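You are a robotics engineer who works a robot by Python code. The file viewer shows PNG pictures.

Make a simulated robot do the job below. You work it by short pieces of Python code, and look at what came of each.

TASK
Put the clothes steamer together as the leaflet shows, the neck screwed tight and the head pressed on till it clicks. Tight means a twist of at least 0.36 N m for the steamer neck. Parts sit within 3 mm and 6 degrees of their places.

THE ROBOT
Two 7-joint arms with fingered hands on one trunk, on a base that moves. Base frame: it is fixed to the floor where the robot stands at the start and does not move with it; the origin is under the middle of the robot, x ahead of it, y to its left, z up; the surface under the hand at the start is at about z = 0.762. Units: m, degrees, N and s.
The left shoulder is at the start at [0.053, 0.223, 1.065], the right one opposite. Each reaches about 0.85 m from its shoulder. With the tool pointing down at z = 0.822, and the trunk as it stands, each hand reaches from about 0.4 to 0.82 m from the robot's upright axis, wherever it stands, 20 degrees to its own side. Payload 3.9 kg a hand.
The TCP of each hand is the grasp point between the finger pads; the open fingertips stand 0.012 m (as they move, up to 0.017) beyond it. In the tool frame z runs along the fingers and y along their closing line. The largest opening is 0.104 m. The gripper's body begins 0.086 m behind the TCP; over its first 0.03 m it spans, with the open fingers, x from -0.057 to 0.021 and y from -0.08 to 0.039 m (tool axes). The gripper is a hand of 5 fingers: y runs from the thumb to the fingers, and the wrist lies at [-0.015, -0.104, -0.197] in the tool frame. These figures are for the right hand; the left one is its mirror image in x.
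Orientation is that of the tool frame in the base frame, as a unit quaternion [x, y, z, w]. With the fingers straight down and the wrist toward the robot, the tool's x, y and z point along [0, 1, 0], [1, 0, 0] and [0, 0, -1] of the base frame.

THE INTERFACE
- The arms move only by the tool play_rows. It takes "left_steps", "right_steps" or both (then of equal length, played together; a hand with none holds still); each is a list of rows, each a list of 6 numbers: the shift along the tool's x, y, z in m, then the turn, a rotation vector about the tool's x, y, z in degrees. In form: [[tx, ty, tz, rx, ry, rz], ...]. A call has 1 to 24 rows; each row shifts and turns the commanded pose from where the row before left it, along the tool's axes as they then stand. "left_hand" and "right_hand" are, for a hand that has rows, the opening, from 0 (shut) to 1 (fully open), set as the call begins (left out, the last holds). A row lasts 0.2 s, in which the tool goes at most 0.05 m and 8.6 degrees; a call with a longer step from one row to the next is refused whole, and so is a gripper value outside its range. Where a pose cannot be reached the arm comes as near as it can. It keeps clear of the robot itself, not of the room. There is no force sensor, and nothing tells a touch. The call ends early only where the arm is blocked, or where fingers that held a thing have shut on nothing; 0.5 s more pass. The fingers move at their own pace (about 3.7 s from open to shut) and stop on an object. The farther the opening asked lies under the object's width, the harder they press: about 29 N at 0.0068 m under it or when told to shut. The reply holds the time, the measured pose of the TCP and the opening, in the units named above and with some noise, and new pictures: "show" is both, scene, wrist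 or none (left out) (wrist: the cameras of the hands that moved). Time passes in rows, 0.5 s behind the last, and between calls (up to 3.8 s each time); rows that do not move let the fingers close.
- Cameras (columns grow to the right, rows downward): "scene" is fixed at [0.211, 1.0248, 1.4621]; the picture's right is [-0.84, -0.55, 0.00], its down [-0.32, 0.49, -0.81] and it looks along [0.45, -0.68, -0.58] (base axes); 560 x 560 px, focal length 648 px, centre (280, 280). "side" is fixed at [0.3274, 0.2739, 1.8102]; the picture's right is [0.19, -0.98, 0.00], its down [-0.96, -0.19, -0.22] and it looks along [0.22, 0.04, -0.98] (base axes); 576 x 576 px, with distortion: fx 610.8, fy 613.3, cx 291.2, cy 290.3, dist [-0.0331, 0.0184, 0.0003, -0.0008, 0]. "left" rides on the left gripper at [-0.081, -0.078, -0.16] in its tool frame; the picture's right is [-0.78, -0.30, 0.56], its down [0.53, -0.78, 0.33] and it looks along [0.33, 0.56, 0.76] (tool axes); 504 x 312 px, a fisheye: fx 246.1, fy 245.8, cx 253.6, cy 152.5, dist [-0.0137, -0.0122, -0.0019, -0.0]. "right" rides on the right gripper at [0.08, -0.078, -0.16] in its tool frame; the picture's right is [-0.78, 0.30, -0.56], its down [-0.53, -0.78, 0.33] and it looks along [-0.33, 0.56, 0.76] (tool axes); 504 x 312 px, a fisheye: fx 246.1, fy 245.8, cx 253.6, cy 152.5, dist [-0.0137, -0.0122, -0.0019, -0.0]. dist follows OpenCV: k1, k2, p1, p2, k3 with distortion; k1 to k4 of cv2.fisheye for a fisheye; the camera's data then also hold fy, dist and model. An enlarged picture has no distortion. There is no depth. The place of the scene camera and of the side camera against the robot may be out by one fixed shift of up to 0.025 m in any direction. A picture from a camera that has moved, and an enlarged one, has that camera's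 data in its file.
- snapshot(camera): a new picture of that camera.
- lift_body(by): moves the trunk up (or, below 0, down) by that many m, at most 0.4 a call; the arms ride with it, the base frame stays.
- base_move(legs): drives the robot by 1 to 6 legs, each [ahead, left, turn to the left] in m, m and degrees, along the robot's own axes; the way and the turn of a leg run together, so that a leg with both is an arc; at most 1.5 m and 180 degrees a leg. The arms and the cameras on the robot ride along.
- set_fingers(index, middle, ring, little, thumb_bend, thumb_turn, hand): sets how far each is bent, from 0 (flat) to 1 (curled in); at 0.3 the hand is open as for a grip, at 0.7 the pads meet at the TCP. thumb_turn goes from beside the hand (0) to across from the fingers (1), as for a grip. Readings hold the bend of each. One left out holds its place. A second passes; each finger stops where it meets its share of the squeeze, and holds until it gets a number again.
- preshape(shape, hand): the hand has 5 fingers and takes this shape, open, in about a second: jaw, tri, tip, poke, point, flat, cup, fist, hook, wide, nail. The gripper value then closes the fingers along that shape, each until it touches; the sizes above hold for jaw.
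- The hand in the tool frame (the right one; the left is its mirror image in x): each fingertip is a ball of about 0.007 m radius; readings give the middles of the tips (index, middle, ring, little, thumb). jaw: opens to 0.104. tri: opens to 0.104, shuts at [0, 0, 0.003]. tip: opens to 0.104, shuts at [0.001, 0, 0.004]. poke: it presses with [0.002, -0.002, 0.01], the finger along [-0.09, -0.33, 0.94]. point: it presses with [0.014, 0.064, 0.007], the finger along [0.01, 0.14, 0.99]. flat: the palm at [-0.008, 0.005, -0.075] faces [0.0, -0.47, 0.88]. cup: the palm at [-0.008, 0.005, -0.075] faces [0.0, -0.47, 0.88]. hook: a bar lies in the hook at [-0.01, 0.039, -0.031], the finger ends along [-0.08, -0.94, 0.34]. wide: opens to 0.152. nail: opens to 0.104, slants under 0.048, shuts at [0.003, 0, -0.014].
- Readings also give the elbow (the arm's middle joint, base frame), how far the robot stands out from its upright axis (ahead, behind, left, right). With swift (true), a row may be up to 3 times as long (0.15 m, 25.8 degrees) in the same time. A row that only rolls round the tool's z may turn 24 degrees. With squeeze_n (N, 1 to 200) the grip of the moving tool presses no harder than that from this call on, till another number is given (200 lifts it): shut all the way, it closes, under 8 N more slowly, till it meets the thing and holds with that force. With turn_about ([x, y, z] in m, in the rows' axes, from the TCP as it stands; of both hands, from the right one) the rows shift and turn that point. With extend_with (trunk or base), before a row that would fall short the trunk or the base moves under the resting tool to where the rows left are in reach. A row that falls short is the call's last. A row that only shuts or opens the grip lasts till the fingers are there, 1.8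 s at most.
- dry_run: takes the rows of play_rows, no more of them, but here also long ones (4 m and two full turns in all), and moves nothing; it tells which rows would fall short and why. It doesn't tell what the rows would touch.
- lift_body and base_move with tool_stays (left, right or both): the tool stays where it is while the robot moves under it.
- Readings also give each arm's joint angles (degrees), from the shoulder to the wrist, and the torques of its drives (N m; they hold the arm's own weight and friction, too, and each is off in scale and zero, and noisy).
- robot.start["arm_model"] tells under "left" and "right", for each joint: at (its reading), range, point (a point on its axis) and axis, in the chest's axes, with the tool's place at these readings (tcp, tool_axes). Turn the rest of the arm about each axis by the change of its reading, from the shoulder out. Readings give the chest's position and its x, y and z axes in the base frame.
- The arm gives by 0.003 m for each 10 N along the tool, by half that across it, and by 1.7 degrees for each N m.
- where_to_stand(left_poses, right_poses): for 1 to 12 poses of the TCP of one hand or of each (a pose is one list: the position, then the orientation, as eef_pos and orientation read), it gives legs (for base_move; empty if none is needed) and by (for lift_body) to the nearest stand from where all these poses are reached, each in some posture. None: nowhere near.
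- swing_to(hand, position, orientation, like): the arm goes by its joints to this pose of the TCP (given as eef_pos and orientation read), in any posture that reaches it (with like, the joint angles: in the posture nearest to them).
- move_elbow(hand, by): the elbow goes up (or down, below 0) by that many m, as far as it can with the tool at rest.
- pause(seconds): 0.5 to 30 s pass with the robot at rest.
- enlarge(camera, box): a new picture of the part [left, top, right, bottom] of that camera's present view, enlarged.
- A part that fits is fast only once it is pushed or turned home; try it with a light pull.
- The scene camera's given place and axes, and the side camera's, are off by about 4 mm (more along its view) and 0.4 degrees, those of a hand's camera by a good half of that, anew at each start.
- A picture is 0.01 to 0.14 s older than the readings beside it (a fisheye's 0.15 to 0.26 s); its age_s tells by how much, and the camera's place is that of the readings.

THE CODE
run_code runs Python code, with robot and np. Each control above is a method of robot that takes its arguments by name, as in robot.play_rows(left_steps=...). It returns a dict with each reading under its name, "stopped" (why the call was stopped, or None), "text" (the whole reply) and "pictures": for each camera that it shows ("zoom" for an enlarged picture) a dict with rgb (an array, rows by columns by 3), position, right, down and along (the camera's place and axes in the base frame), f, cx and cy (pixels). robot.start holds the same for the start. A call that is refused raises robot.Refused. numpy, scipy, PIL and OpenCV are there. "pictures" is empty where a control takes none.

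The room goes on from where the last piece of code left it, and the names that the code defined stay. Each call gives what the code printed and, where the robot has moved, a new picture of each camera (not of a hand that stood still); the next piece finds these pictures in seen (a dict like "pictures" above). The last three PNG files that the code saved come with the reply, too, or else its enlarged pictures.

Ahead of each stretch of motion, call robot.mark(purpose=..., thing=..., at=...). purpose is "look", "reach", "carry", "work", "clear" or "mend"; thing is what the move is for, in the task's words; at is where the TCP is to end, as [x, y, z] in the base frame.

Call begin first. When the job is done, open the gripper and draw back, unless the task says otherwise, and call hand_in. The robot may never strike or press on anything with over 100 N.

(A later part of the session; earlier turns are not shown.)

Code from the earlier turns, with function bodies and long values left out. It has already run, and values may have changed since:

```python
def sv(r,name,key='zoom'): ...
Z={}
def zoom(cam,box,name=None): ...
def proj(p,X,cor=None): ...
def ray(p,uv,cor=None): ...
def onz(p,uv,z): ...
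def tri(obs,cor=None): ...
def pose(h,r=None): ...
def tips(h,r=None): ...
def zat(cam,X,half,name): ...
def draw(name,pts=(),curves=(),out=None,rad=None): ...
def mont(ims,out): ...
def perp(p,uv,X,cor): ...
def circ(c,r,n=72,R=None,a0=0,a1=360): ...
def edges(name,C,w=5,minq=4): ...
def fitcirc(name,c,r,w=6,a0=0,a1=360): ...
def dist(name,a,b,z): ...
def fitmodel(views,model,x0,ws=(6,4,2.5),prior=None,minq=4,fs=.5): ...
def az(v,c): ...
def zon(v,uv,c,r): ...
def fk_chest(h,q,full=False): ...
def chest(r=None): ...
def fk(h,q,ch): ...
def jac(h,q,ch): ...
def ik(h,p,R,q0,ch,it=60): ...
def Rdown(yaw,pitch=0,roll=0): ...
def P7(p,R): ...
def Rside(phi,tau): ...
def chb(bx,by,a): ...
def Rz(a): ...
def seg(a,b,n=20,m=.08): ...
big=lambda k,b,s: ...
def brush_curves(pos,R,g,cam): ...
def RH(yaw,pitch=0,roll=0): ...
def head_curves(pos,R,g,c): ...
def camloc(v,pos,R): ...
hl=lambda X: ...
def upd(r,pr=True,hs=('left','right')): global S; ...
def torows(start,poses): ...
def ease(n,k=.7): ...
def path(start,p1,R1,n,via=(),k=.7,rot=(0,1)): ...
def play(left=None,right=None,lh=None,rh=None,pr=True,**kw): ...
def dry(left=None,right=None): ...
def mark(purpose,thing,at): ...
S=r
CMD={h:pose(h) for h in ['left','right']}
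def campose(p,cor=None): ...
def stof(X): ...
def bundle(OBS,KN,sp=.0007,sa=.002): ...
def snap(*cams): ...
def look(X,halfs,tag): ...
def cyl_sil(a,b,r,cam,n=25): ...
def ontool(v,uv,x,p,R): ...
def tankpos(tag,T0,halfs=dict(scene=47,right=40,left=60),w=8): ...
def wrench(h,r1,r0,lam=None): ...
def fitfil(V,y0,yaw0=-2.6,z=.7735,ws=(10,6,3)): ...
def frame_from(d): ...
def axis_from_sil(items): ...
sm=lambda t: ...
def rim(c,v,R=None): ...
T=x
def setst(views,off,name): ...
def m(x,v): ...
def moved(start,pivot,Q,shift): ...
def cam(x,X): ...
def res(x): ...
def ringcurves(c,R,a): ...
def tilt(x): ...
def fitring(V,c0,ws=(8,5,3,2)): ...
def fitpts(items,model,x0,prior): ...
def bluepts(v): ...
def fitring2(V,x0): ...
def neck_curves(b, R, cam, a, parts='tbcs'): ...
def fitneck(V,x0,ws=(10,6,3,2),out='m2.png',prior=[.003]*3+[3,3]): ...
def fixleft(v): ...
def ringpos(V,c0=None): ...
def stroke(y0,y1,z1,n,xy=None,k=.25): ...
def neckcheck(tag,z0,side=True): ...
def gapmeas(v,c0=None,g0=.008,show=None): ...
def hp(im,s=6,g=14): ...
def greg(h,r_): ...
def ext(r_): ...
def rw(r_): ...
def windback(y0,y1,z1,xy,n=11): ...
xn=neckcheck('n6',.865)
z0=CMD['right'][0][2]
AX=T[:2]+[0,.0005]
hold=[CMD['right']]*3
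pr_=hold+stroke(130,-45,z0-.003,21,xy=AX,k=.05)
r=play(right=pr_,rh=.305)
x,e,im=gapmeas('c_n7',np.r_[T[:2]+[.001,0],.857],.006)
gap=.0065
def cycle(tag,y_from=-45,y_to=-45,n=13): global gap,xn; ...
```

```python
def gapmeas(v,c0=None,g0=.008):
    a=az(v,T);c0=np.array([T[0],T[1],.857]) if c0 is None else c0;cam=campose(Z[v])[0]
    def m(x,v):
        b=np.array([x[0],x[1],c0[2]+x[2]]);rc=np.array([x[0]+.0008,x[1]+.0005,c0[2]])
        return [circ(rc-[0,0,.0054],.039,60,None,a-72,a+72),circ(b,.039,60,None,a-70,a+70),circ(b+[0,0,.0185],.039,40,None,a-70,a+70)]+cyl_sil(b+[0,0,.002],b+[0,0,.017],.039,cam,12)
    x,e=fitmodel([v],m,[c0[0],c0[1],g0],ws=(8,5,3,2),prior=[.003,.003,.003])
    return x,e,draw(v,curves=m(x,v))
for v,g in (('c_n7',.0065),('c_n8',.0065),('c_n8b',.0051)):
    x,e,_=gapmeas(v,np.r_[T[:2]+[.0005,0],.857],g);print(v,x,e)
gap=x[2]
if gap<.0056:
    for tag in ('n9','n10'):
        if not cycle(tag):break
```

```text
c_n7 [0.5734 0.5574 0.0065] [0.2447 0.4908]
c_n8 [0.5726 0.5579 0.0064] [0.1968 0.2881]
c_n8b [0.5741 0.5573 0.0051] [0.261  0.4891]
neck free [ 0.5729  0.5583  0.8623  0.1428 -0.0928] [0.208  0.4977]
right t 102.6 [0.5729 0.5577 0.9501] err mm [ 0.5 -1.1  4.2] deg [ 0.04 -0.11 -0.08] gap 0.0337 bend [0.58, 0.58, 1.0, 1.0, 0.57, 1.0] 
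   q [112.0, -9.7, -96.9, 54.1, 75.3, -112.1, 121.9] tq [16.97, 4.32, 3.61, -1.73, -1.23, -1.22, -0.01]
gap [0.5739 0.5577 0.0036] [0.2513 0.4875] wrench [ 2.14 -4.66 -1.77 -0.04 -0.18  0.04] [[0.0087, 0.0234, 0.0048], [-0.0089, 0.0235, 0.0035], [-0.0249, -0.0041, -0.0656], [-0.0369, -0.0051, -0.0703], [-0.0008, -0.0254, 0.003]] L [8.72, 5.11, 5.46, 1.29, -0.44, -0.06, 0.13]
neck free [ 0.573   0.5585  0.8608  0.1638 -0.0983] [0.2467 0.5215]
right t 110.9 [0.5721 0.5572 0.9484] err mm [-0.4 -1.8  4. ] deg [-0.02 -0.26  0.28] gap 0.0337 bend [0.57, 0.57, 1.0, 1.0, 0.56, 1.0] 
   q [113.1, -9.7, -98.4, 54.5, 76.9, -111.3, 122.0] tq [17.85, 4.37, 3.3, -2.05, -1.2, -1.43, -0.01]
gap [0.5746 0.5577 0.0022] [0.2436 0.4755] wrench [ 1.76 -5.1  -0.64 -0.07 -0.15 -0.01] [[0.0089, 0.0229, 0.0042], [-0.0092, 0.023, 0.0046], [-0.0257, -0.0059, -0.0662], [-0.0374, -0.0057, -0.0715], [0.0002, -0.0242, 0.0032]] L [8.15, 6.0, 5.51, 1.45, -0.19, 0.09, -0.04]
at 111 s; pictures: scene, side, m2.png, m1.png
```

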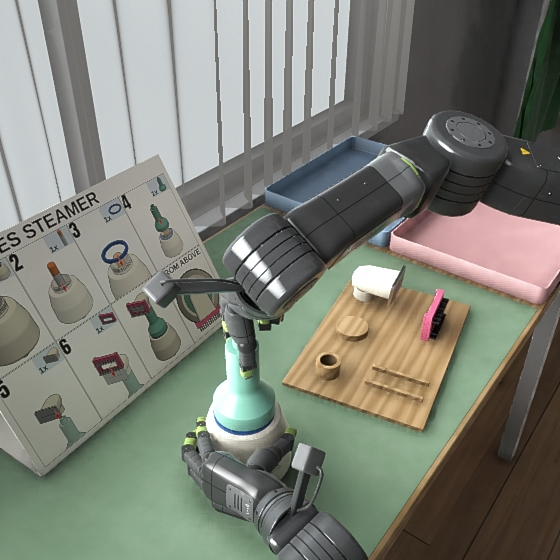

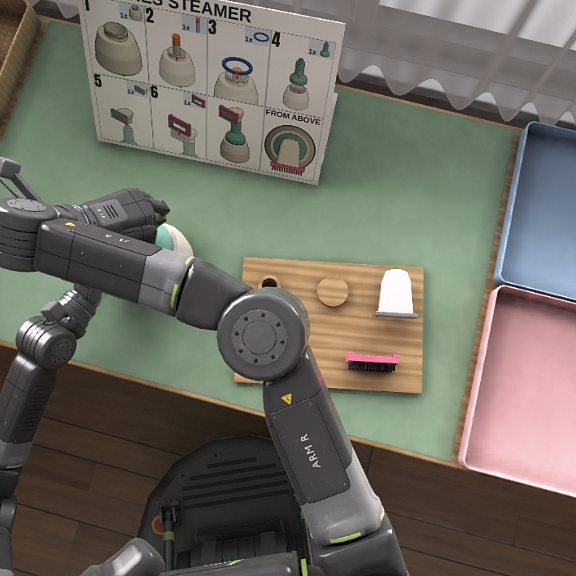

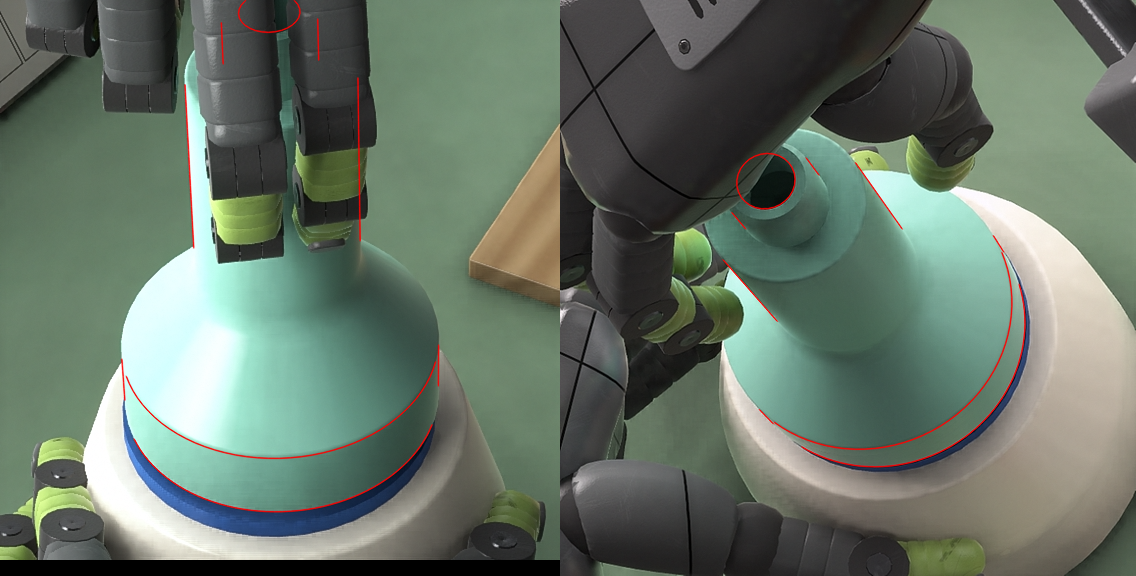

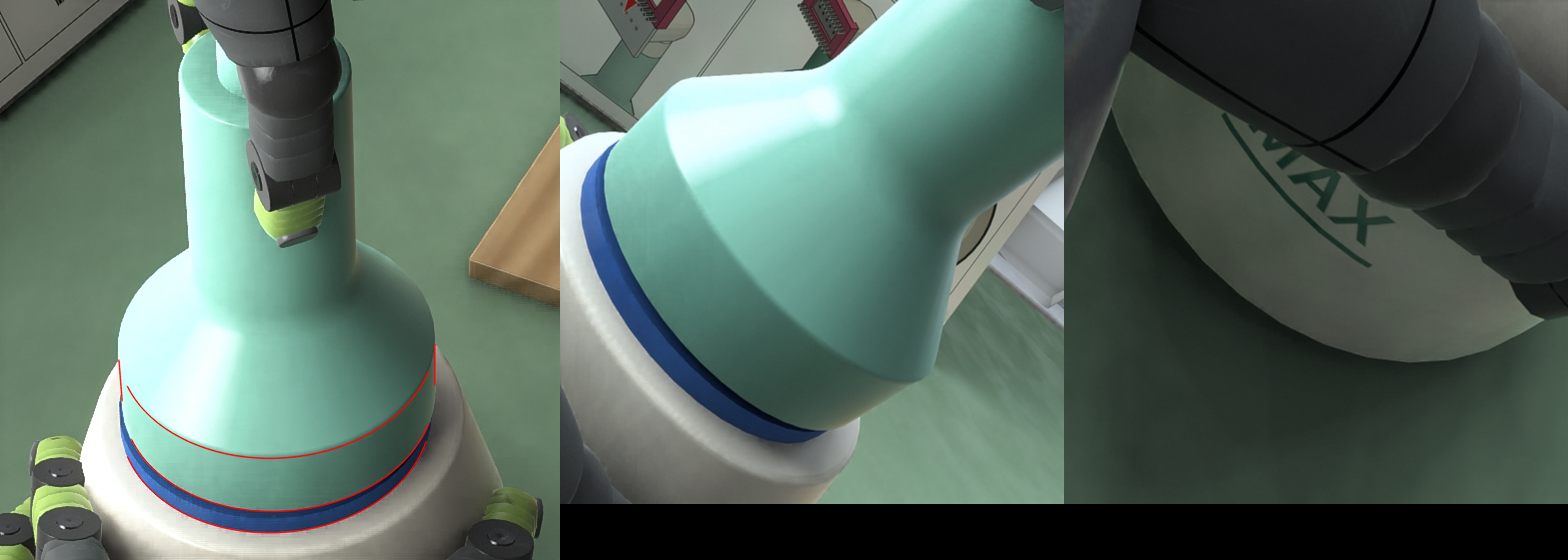

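```python
def truegap(v,g0):
    a=az(v,T);cam=campose(Z[v])[0]
    def m(x,v):
        b=np.array([x[0],x[1],.8516]);rc=b+[x[4],x[5],0]
        return [circ(rc,.039,60,None,a-70,a+70),circ(rc+[0,0,x[3]],.039,60,None,a-60,a+60),circ(b+[0,0,x[2]],.039,60,None,a-70,a+70),circ(b+[0,0,x[2]+.0185],.039,40,None,a-70,a+70)]+cyl_sil(b+[0,0,x[2]+.002],b+[0,0,x[2]+.017],.039,cam,12)+cyl_sil(rc+[0,0,.001],rc+[0,0,.005],.039,cam,8)
    x0,_,_=gapmeas(v,np.r_[T[:2]+[.001,.001],.857],g0)
    x,e=fitmodel([v],m,[x0[0],x0[1],x0[2]+.0054,.0055,.0008,.0005],ws=(4,3,2),prior=[.003,.003,.002,.001,.0003,.0003]);return x,e,draw(v,curves=m(x,v))
print(truegap('l_n10',.0022)[:2])
cycle('n11',y_to=30,n=9)
```

```text
(array([0.5741, 0.5594, 0.007 , 0.005 , 0.0001, 0.0009]), array([0.2464, 0.4599]))
neck free [ 0.5732  0.5588  0.8594  0.1746 -0.1203] [0.226  0.5066]
right t 118.3 [0.5731 0.5582 0.9487] err mm [ 0.4 -1.1  4.8] deg [ 0.1  -0.06  0.1 ] gap 0.0339 bend [0.57, 0.58, 1.0, 1.0, 0.57, 1.0] 
   q [113.9, 15.2, -96.3, 88.0, 70.9, -71.9, 67.8] tq [16.45, 2.63, 5.95, -2.13, -1.18, -0.51, -0.12]
gap [0.5742 0.5579 0.0014] [0.2408 0.4689] wrench [ 2.56 -2.6  -2.21  0.   -0.13 -0.09] [[0.0088, 0.0234, 0.0045], [-0.0082, 0.0233, 0.004], [-0.0248, -0.0051, -0.0652], [-0.0372, -0.0048, -0.0701], [-0.0002, -0.0243, 0.0035]] L [7.98, 5.39, 4.41, 1.81, -0.35, -0.14, -0.05]
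at 118 s; pictures: scene, right, side, m2.png, m1.png
```

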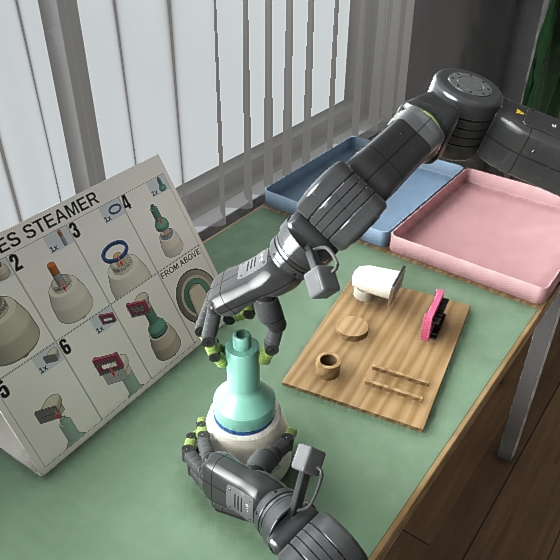

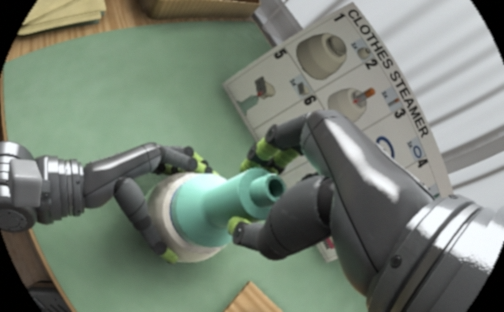

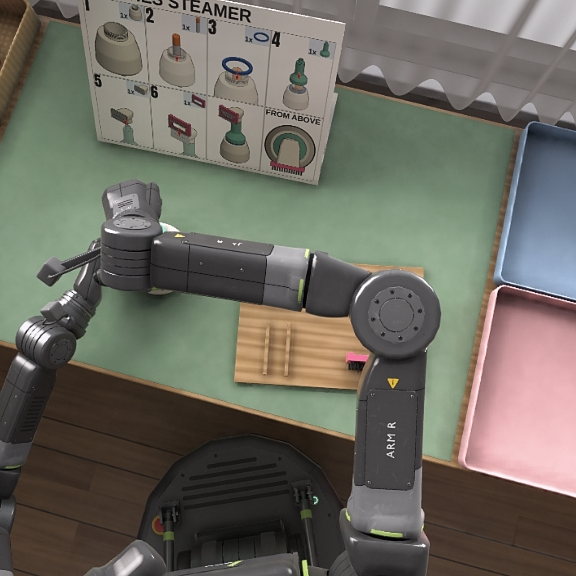

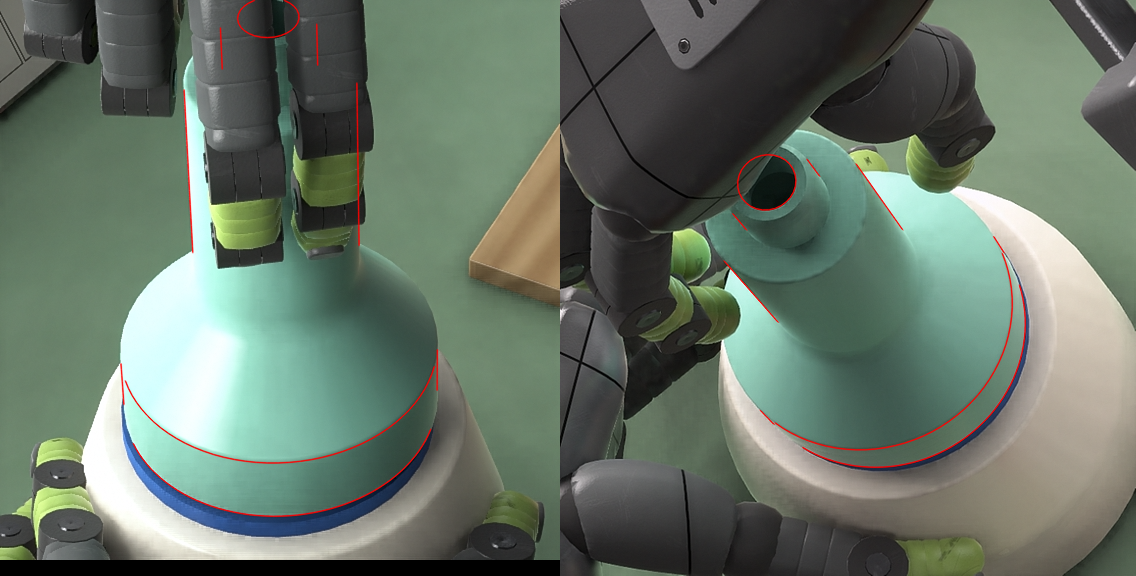

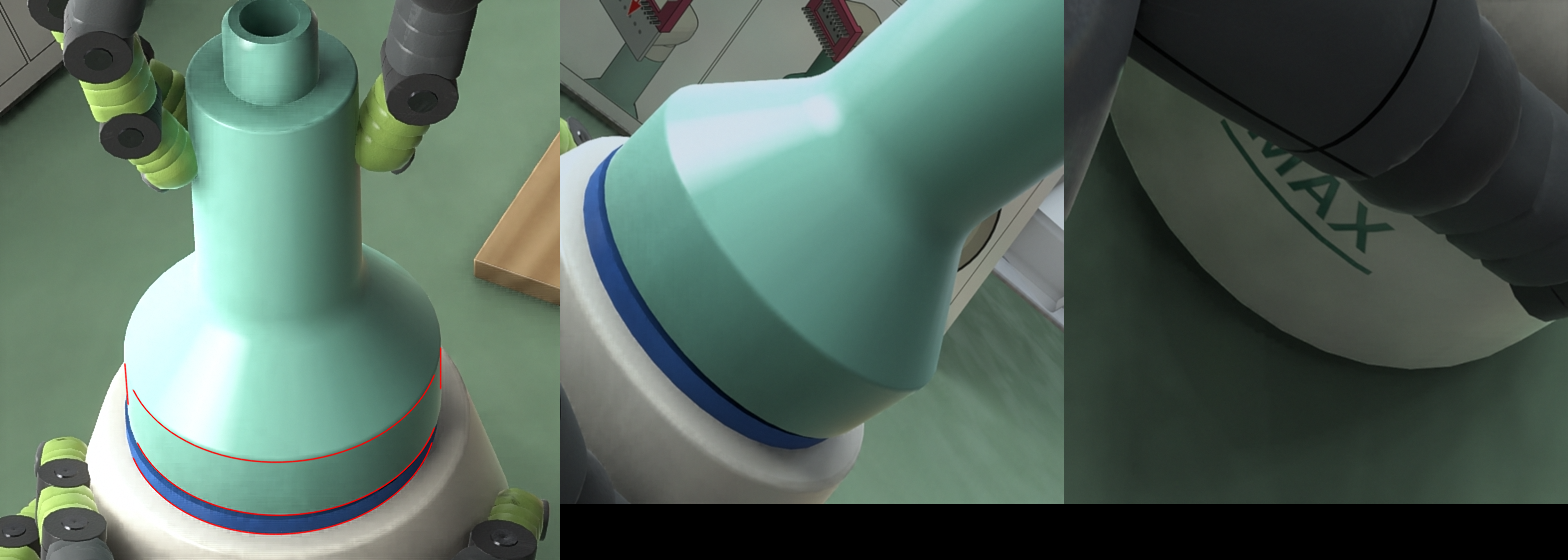

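```python
def more(y0,y1,n,tag,rh=None):
    global gap
    p0=CMD['right'][0]
    r=play(right=stroke(y0,y1,p0[2]-.0015*(y0-y1)/180,n,xy=p0[:2].copy(),k=.6),rh=rh)
    look([T[0],T[1],.90],dict(scene=55),tag);x,e,im=gapmeas('c_'+tag,np.r_[T[:2]+[.001,0],.857],gap-.0008*(y0-y1)/180);print('gap',(x*1000).round(2),e,'wrench',rw(r),'ext',ext(r).round(2),np.array(r['right_fingertips'])[[0,1,4]].tolist(),'L',r['left_joint torques'],r['left_fingertips'][4])
    look([T[0],T[1],.87],dict(left=70),tag);look([.5709-.056,.557+.019,.80],dict(left=40),'max');mont([im,Z['l_'+tag]['rgb'],Z['l_max']['rgb']],'m1.png');gap=x[2];return rw(r)[5]
tz=more(30,-45,7,'n12')
if tz>-.15: cycle('n13',y_to=75,n=7)
```

```text
right t 120.2 [0.5734 0.5583 0.9486] err mm [ 0.7 -1.   5.3] deg [ 0.04 -0.11 -0.23] gap 0.0339 bend [0.57, 0.58, 1.0, 1.0, 0.57, 1.0] 
   q [112.0, -9.8, -97.1, 54.0, 75.5, -111.9, 122.0] tq [18.15, 3.76, 3.32, -2.08, -1.25, -1.05, 0.05]
gap [574.29 557.88   0.75] [0.2381 0.4809] wrench [ 2.48 -3.32 -0.79 -0.1  -0.13 -0.05] ext [ 0.26  1.87 -1.76 -0.81 -0.61 -0.63  0.07] [[0.0088, 0.0235, 0.0035], [-0.0082, 0.0233, 0.004], [-0.0002, -0.0258, 0.0027]] L [8.26, 5.37, 4.65, 0.99, -0.3, -0.09, -0.16] [-0.0021, -0.064, -0.0009]
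neck free [ 0.5732  0.5588  0.858   0.1401 -0.0811] [0.2523 0.5121]
right t 127.0 [0.5727 0.5582 0.9454] err mm [ 0.  -1.1  2.3] deg [ 0.47  0.05 -0.06] gap 0.0347 bend [0.56, 0.57, 1.0, 1.0, 0.57, 1.0] 
   q [105.1, 21.0, -86.2, 81.1, 91.5, -59.8, 6.4] tq [18.75, 1.93, 7.21, -1.24, -0.77, 0.47, -0.08]
gap [0.5737 0.5584 0.0003] [0.2159 0.4215] wrench [ 2.2  -2.01 -0.29 -0.04 -0.1  -0.15] [[0.0093, 0.0253, 0.0039], [-0.0091, 0.0255, 0.0032], [-0.0247, -0.004, -0.0663], [-0.0373, -0.0049, -0.071], [-0.0005, -0.0232, 0.0029]] L [7.63, 4.72, 4.42, 1.04, -0.31, -0.18, -0.01]
at 127 s; pictures: scene, right, side, m2.png, m1.png
```

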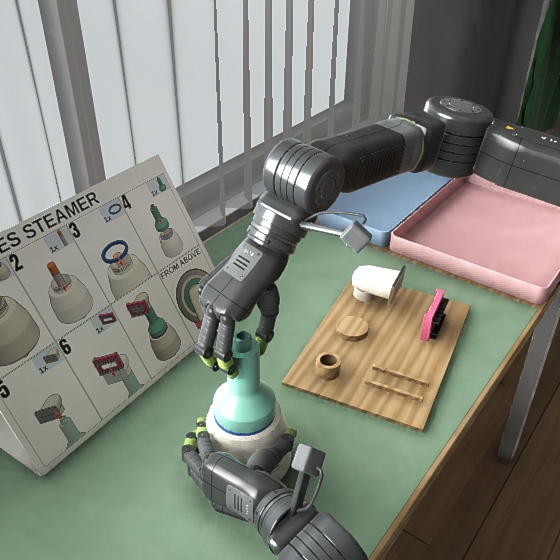

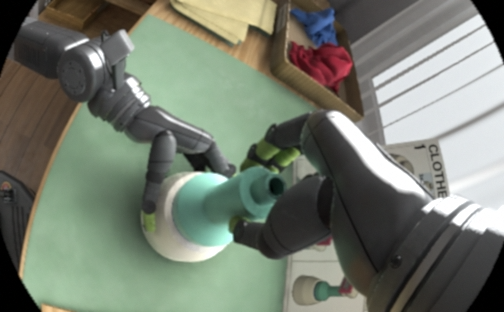

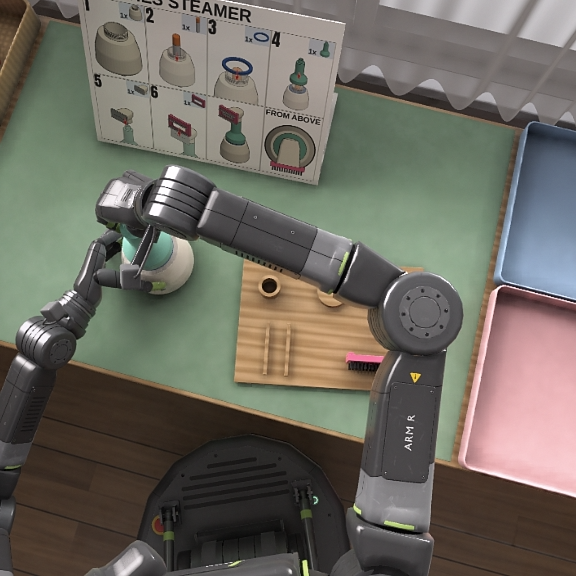

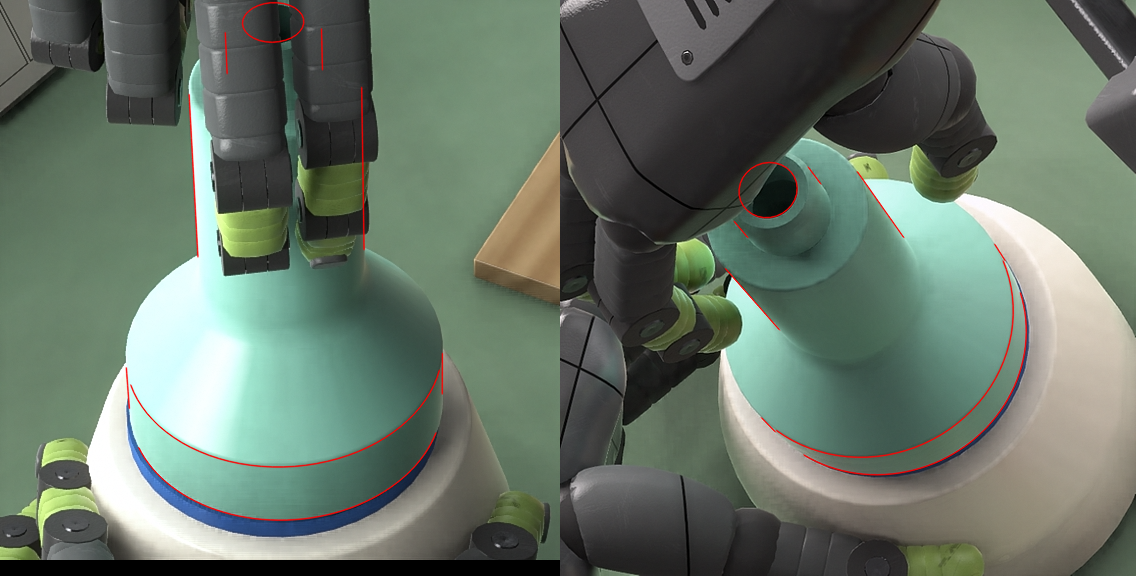

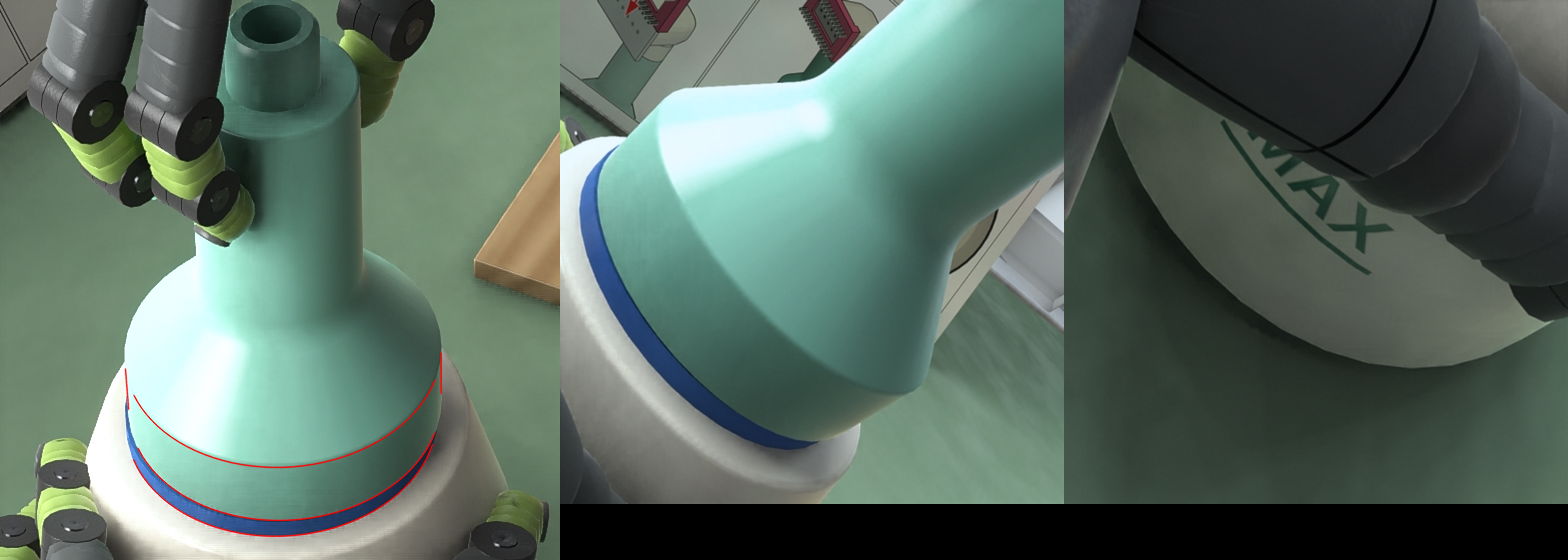

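```python
yaw=75
for i in range(3):
    tz=more(yaw,yaw-20,4,'n14%d'%i);yaw-=20
    if tz<-.3:break
print(yaw)
```

```text
right t 128.3 [0.5741 0.5584 0.947 ] err mm [ 1.4 -0.9  4.1] deg [ 0.22 -0.07 -0.02] gap 0.0347 bend [0.57, 0.57, 1.0, 1.0, 0.57, 1.0] 
   q [109.5, 20.2, -91.6, 86.7, 79.2, -61.4, 36.4] tq [17.01, 2.14, 6.53, -2.1, -1.3, 0.37, -0.12]
gap [574.98 557.81   0.11] [0.2512 0.4944] wrench [ 4.1  -0.21 -2.7   0.07 -0.11 -0.07] ext [-0.77  1.85 -1.47 -1.24 -0.85 -0.32 -0.1 ] [[0.0093, 0.0253, 0.0039], [-0.0091, 0.0255, 0.0032], [0.0011, -0.0235, 0.0033]] L [8.11, 4.95, 4.32, 1.82, -0.21, -0.34, -0.06] [-0.0018, -0.0644, -0.0013]
right t 129.6 [0.5736 0.5589 0.9468] err mm [ 0.9 -0.4  4.1] deg [ 0.41 -0.21 -0.03] gap 0.0348 bend [0.57, 0.57, 1.0, 1.0, 0.57, 1.0] 
   q [112.8, 16.6, -95.3, 88.6, 71.2, -69.4, 62.5] tq [17.09, 2.36, 5.87, -3.0, -1.49, -0.28, -0.04]
gap [574.73 557.93  -0.08] [0.2674 0.4369] wrench [ 4.67 -0.6  -2.38 -0.11 -0.08 -0.2 ] ext [-0.42  1.76 -1.83 -1.73 -0.8  -0.68 -0.02] [[0.0087, 0.0241, 0.0032], [-0.0091, 0.0255, 0.0032], [0.0008, -0.0237, 0.0029]] L [8.11, 5.23, 3.64, 1.83, -0.26, -0.43, -0.07] [-0.0018, -0.0644, -0.0013]
right t 130.8 [0.5723 0.5576 0.9469] err mm [-0.4 -1.7  4.3] deg [ 0.34 -0.12  0.11] gap 0.035 bend [0.57, 0.57, 1.0, 1.0, 0.57, 1.0] 
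   q [115.0, 11.0, -97.7, 86.0, 69.6, -80.1, 82.7] tq [18.44, 3.04, 5.66, -2.81, -1.53, -0.64, -0.08]
gap [575.13 557.69  -0.22] [0.2582 0.4753] wrench [ 3.52 -2.35 -0.14 -0.06 -0.12 -0.1 ] ext [ 1.02  1.99 -1.58 -1.28 -0.73 -0.76 -0.06] [[0.0087, 0.0241, 0.0032], [-0.0091, 0.0255, 0.0032], [0.0008, -0.0237, 0.0029]] L [7.5, 6.13, 4.46, 1.82, -0.19, -0.27, -0.04] [-0.0018, -0.0644, -0.0013]
15
at 131 s; pictures: scene, right, side, m1.png
```

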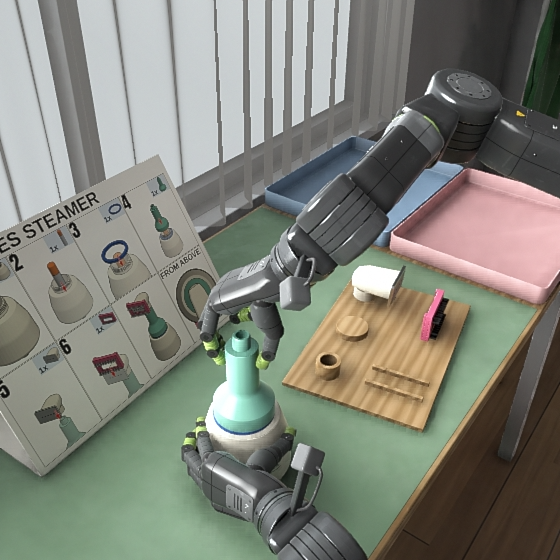

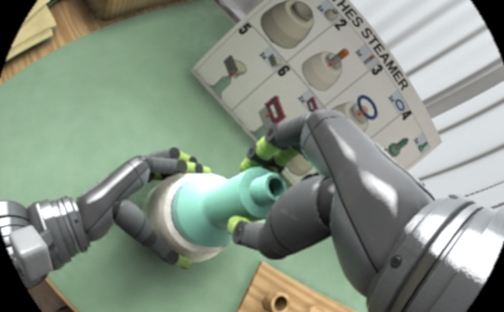

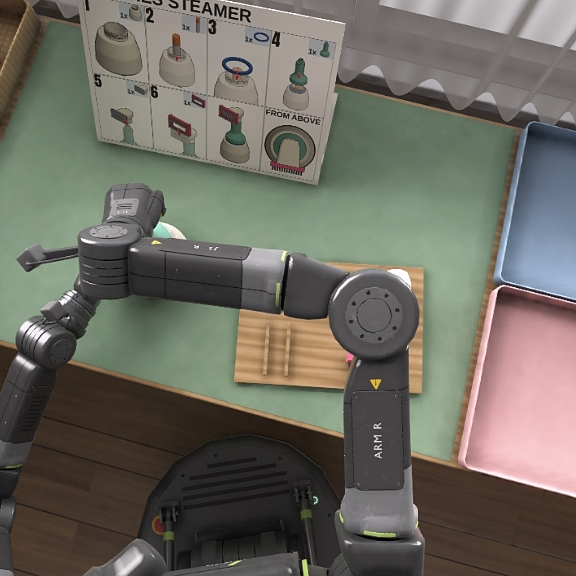

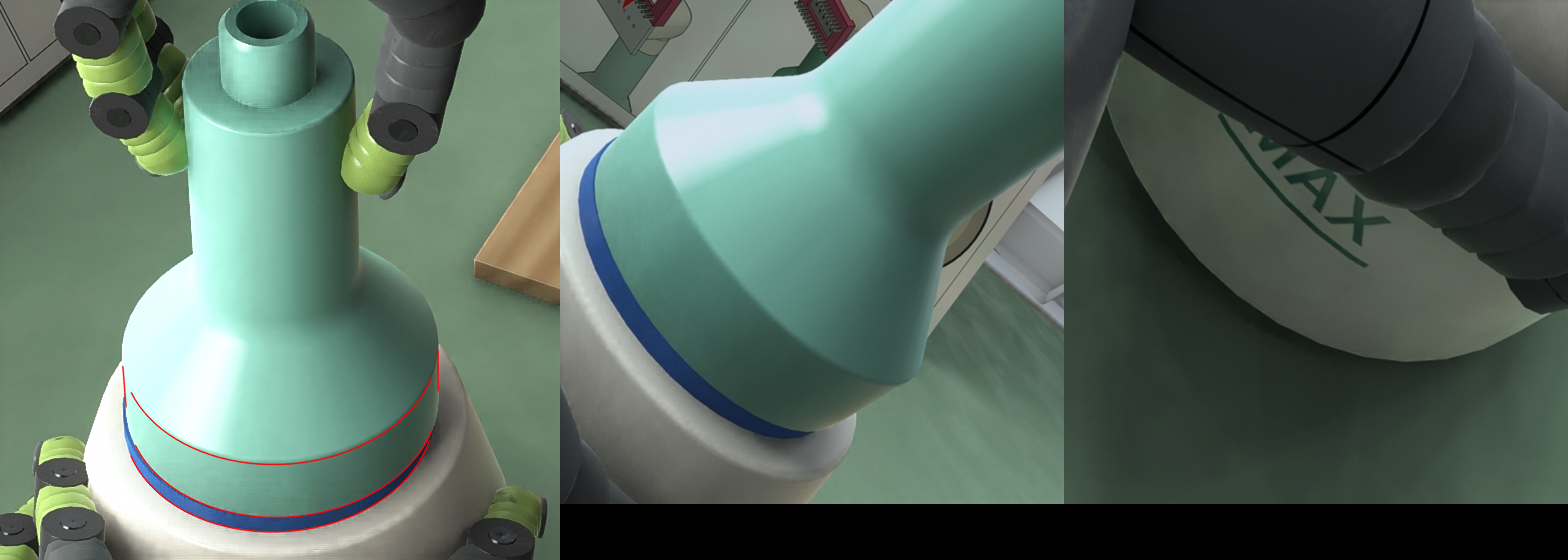

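```python
for i in range(3):
    tz=more(yaw,yaw-20,4,'n15%d'%i);yaw-=20
    if tz<-.3:break
print(yaw)
```

```text
right t 132.1 [0.5713 0.5591 0.9469] err mm [-1.4 -0.2  4.5] deg [ 0.39 -0.26  0.06] gap 0.035 bend [0.57, 0.57, 1.0, 1.0, 0.57, 1.0] 
   q [115.0, 4.4, -98.2, 79.4, 70.5, -91.7, 99.0] tq [17.13, 3.59, 4.6, -2.73, -1.35, -0.96, -0.02]
gap [574.98 557.75  -0.4 ] [0.2391 0.4775] wrench [ 3.71 -2.82 -2.   -0.09 -0.1  -0.14] ext [-0.36  2.12 -2.11 -1.17 -0.54 -0.85  0.  ] [[0.0087, 0.0241, 0.0032], [-0.0091, 0.0255, 0.0032], [0.0008, -0.0237, 0.0029]] L [7.99, 5.12, 4.74, 2.01, -0.15, -0.22, -0.12] [-0.0018, -0.0644, -0.0013]
right t 133.4 [0.5715 0.5595 0.9469] err mm [-1.2  0.2  4.7] deg [ 0.63 -0.14  0.25] gap 0.0339 bend [0.58, 0.57, 1.0, 1.0, 0.58, 1.0] 
   q [114.2, -2.3, -98.4, 69.0, 73.6, -101.7, 111.8] tq [17.07, 4.58, 4.75, -2.1, -1.23, -0.99, 0.02]
gap [574.43 558.03  -0.5 ] [0.2453 0.487 ] wrench [ 2.73 -3.91 -1.24  0.12 -0.07 -0.01] ext [-0.6   2.79 -1.29 -0.58 -0.49 -0.71  0.04] [[0.009, 0.0228, 0.0038], [-0.0092, 0.0244, 0.004], [-0.0006, -0.0252, 0.0023]] L [7.73, 5.32, 3.89, 1.61, -0.14, -0.16, -0.08] [-0.0018, -0.0644, -0.0013]
right t 134.7 [0.5743 0.5584 0.9447] err mm [ 1.6 -0.9  2.6] deg [ 0.34 -0.23  0.43] gap 0.0342 bend [0.58, 0.58, 1.0, 1.0, 0.57, 1.0] 
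   q [112.3, -9.3, -97.8, 55.0, 76.0, -110.9, 122.3] tq [16.99, 4.01, 4.05, -2.28, -1.47, -0.57, 0.28]
gap [575.35 557.61  -0.48] [0.2548 0.4893] wrench [ 3.96 -1.39 -1.98 -0.04 -0.15 -0.21] ext [-0.9   2.11 -1.09 -0.94 -0.83 -0.15  0.3 ] [[0.0093, 0.023, 0.0029], [-0.0092, 0.0244, 0.004], [-0.0027, -0.0251, 0.0029]] L [8.07, 5.81, 4.3, 1.56, -0.16, -0.38, -0.12] [-0.0018, -0.0644, -0.0013]
-45
at 135 s; pictures: scene, right, side, m1.png
```

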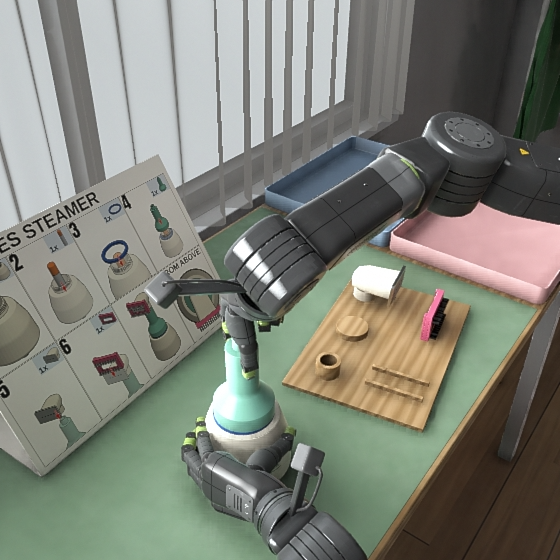

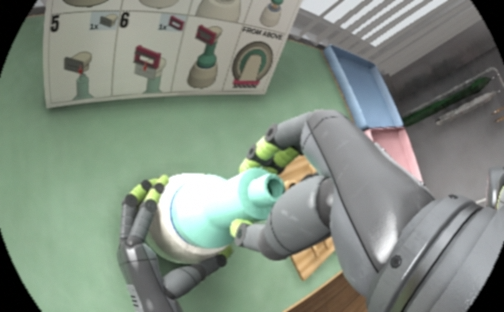

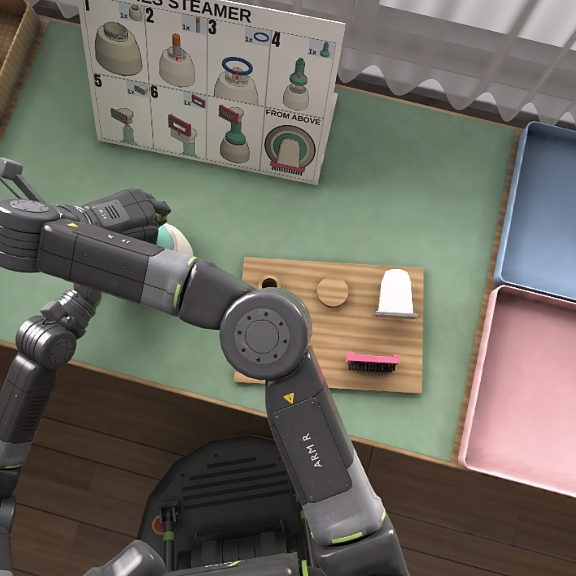

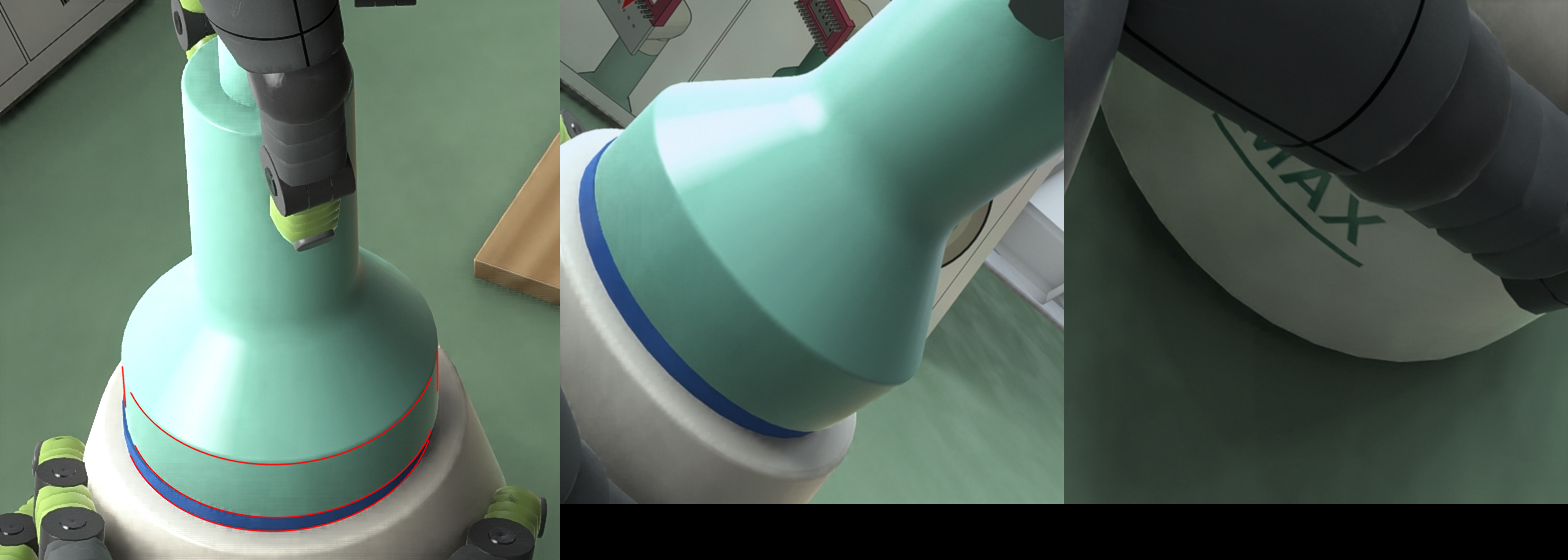

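```python
pr_=windback(-45,50,.9425,T[:2]+[0,.0005],n=7);mark('work','steamer neck',pr_[-1][0])
r=play(right=pr_,rh=.5);RFREE=r;print(rw(r),ext(r).round(2),r['left_joint torques'])
look([T[0],T[1],.90],dict(scene=55),'n16');x,e,im=gapmeas('c_n16',np.r_[T[:2]+[.001,0],.857],gap);print('gap',(x*1000).round(2))
p0=CMD['right'][0];yaw=50
r=play(right=[CMD['right']]*5+stroke(50,36,p0[2]-.0002,4,xy=p0[:2].copy(),k=.5),rh=.285);yaw=36
def status(tag):
    global gap
    r=S
    look([T[0],T[1],.90],dict(scene=55),tag);x,e,im=gapmeas('c_'+tag,np.r_[T[:2]+[.001,0],.857],gap);print('gap',(x*1000).round(2),e,'wrench',rw(r),'ext',ext(r).round(2),np.array(r['right_fingertips'])[[0,1,4]].tolist(),'L',r['left_joint torques'],r['left_fingertips'][4],wrench('left',r,RFREE).round(2))
    look([T[0],T[1],.87],dict(left=70),tag);look([.5709-.056,.557+.019,.80],dict(left=40),'max');mont([im,Z['l_'+tag]['rgb'],Z['l_max']['rgb']],'m1.png');gap=x[2]
status('n17')
```

```text
right t 137.9 [0.5747 0.5571 0.945 ] err mm [ 1.5 -2.2  2.5] deg [ 0.17 -0.55  0.12] gap 0.0519 bend [0.5, 0.5, 0.95, 0.96, 0.5, 1.0] 
   q [109.8, 19.6, -92.1, 87.6, 75.7, -63.4, 43.3] tq [17.36, -0.34, 8.0, -1.31, -0.53, 0.64, 0.04]
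[ 0.47  1.34 -0.42 -0.15  0.06 -0.09] [-0.36 -0.67  0.05 -0.41 -0.    0.02  0.06] [8.08, 4.32, 4.07, 1.45, -0.19, -0.15, -0.03]
gap [573.7  558.51  -0.55]
right t 141.2 [0.5744 0.5566 0.9451] err mm [ 1.2 -2.7  2.8] deg [ 0.15 -0.21  0.51] gap 0.0318 bend [0.57, 0.59, 1.0, 1.0, 0.58, 1.0] 
   q [111.2, 17.1, -93.5, 88.5, 70.5, -70.0, 60.2] tq [18.14, -0.13, 8.52, -0.53, -0.54, 0.82, 0.19]
gap [573.76 558.62  -0.57] [0.2158 0.2841] wrench [-1.46  1.25  1.02  0.09 -0.05 -0.14] ext [ 0.56 -0.63  0.76  0.54  0.14  0.39  0.21] [[0.0085, 0.0245, 0.0037], [-0.0091, 0.0204, 0.0029], [-0.0027, -0.0247, 0.0033]] L [8.72, 4.89, 4.11, 1.9, -0.11, -0.29, -0.06] [-0.0013, -0.064, -0.0012] [-1.57  0.66  1.4   0.14  0.25 -0.19]
at 141 s; pictures: scene, right, side, m1.png
```

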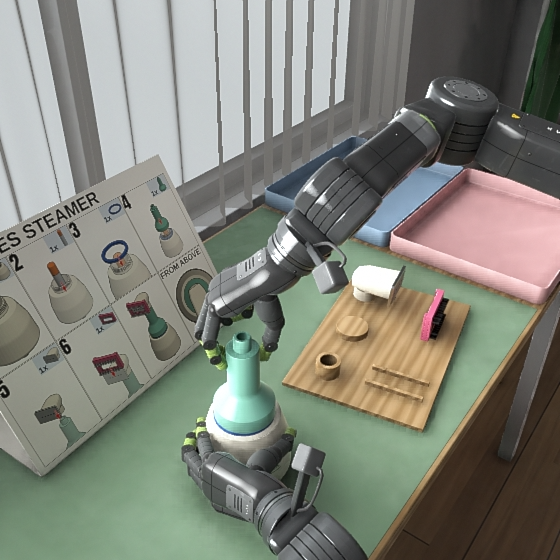

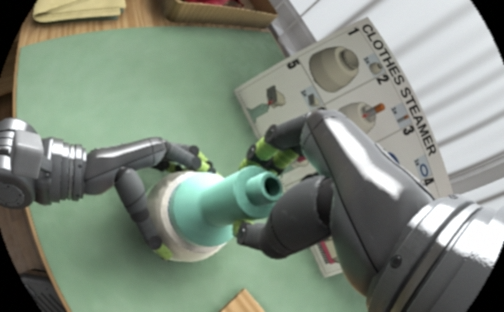

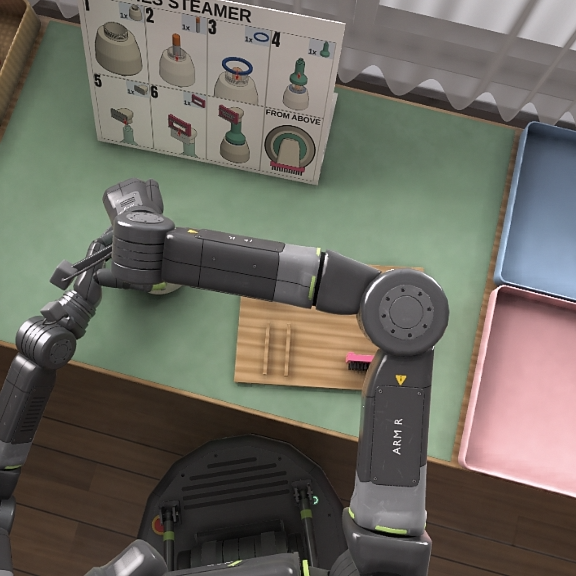

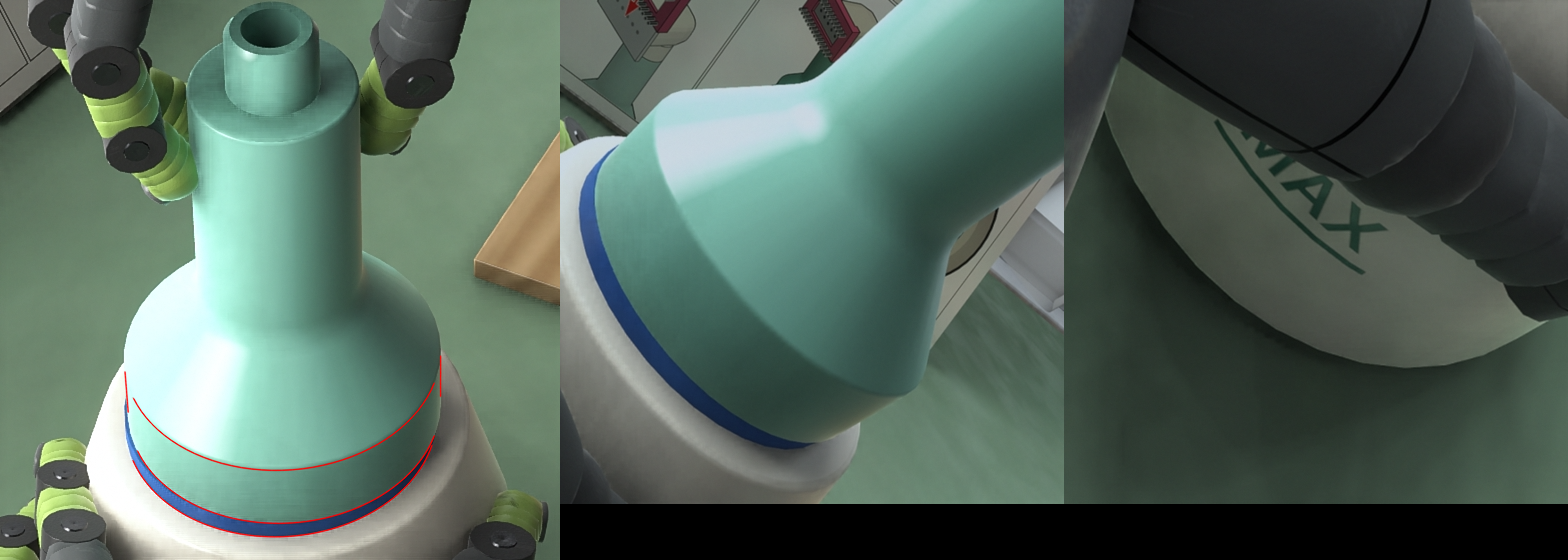

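```python
r=play(right=stroke(36,20,p0[2]-.0003,4,xy=p0[:2].copy(),k=.4));yaw=20
status('n18')
for i in range(3):
    r=upd(robot.pause(seconds=.5),False);print(r['time_s'],rw(r),ext(r).round(2),np.array(r['right_fingertips'])[[0,1,4]].tolist(),r['right_finger_gap'])
V=look(CMD['right'][0],dict(right=50,left=50),'n19');mont([Z[v]['rgb'] for v in V],'m2.png')
```

```text
right t 142.6 [0.5764 0.5568 0.9464] err mm [ 3.2 -2.5  4.2] deg [ 0.15 -0.38 -0.21] gap 0.0322 bend [0.56, 0.6, 1.0, 1.0, 0.58, 1.0] 
   q [113.3, 12.8, -95.8, 87.0, 68.2, -78.7, 77.5] tq [18.42, -0.98, 8.36, -1.11, -0.74, 0.9, 0.2]
gap [574.13 559.98  -0.58] [0.1901 0.4652] wrench [-1.04  3.68  1.04 -0.08 -0.03 -0.16] ext [ 0.93 -1.81  0.96  0.21  0.05  0.71  0.22] [[0.0076, 0.0252, 0.0038], [-0.0089, 0.0201, 0.003], [-0.0014, -0.0238, 0.0036]] L [8.23, 3.74, 3.44, 1.98, -0.1, -0.28, -0.18] [-0.0021, -0.0642, -0.0007] [-0.25 -1.34  0.34  0.12  0.01 -0.17]
143.1 [-0.08  4.11 -0.02 -0.04  0.01 -0.03] [ 0.24 -1.65  0.78  0.12 -0.02  0.83  0.15] [[0.0087, 0.0247, 0.0041], [-0.0095, 0.0186, 0.0032], [-0.0011, -0.0228, 0.0034]] 0.0305
143.6 [0.09 3.64 1.07 0.07 0.13 0.06] [ 0.92 -1.13  1.09  0.   -0.01  0.93  0.16] [[0.0086, 0.0246, 0.0045], [-0.0089, 0.0201, 0.003], [-0.001, -0.0237, 0.0032]] 0.0316
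144.1 [-0.4   4.31  0.55 -0.01  0.07 -0.06] [ 0.18 -1.67  1.27  0.1   0.05  0.91  0.22] [[0.0086, 0.0246, 0.0045], [-0.0089, 0.0201, 0.003], [-0.001, -0.0237, 0.0032]] 0.0319
at 144 s; pictures: scene, right, side, m1.png, m2.png
```

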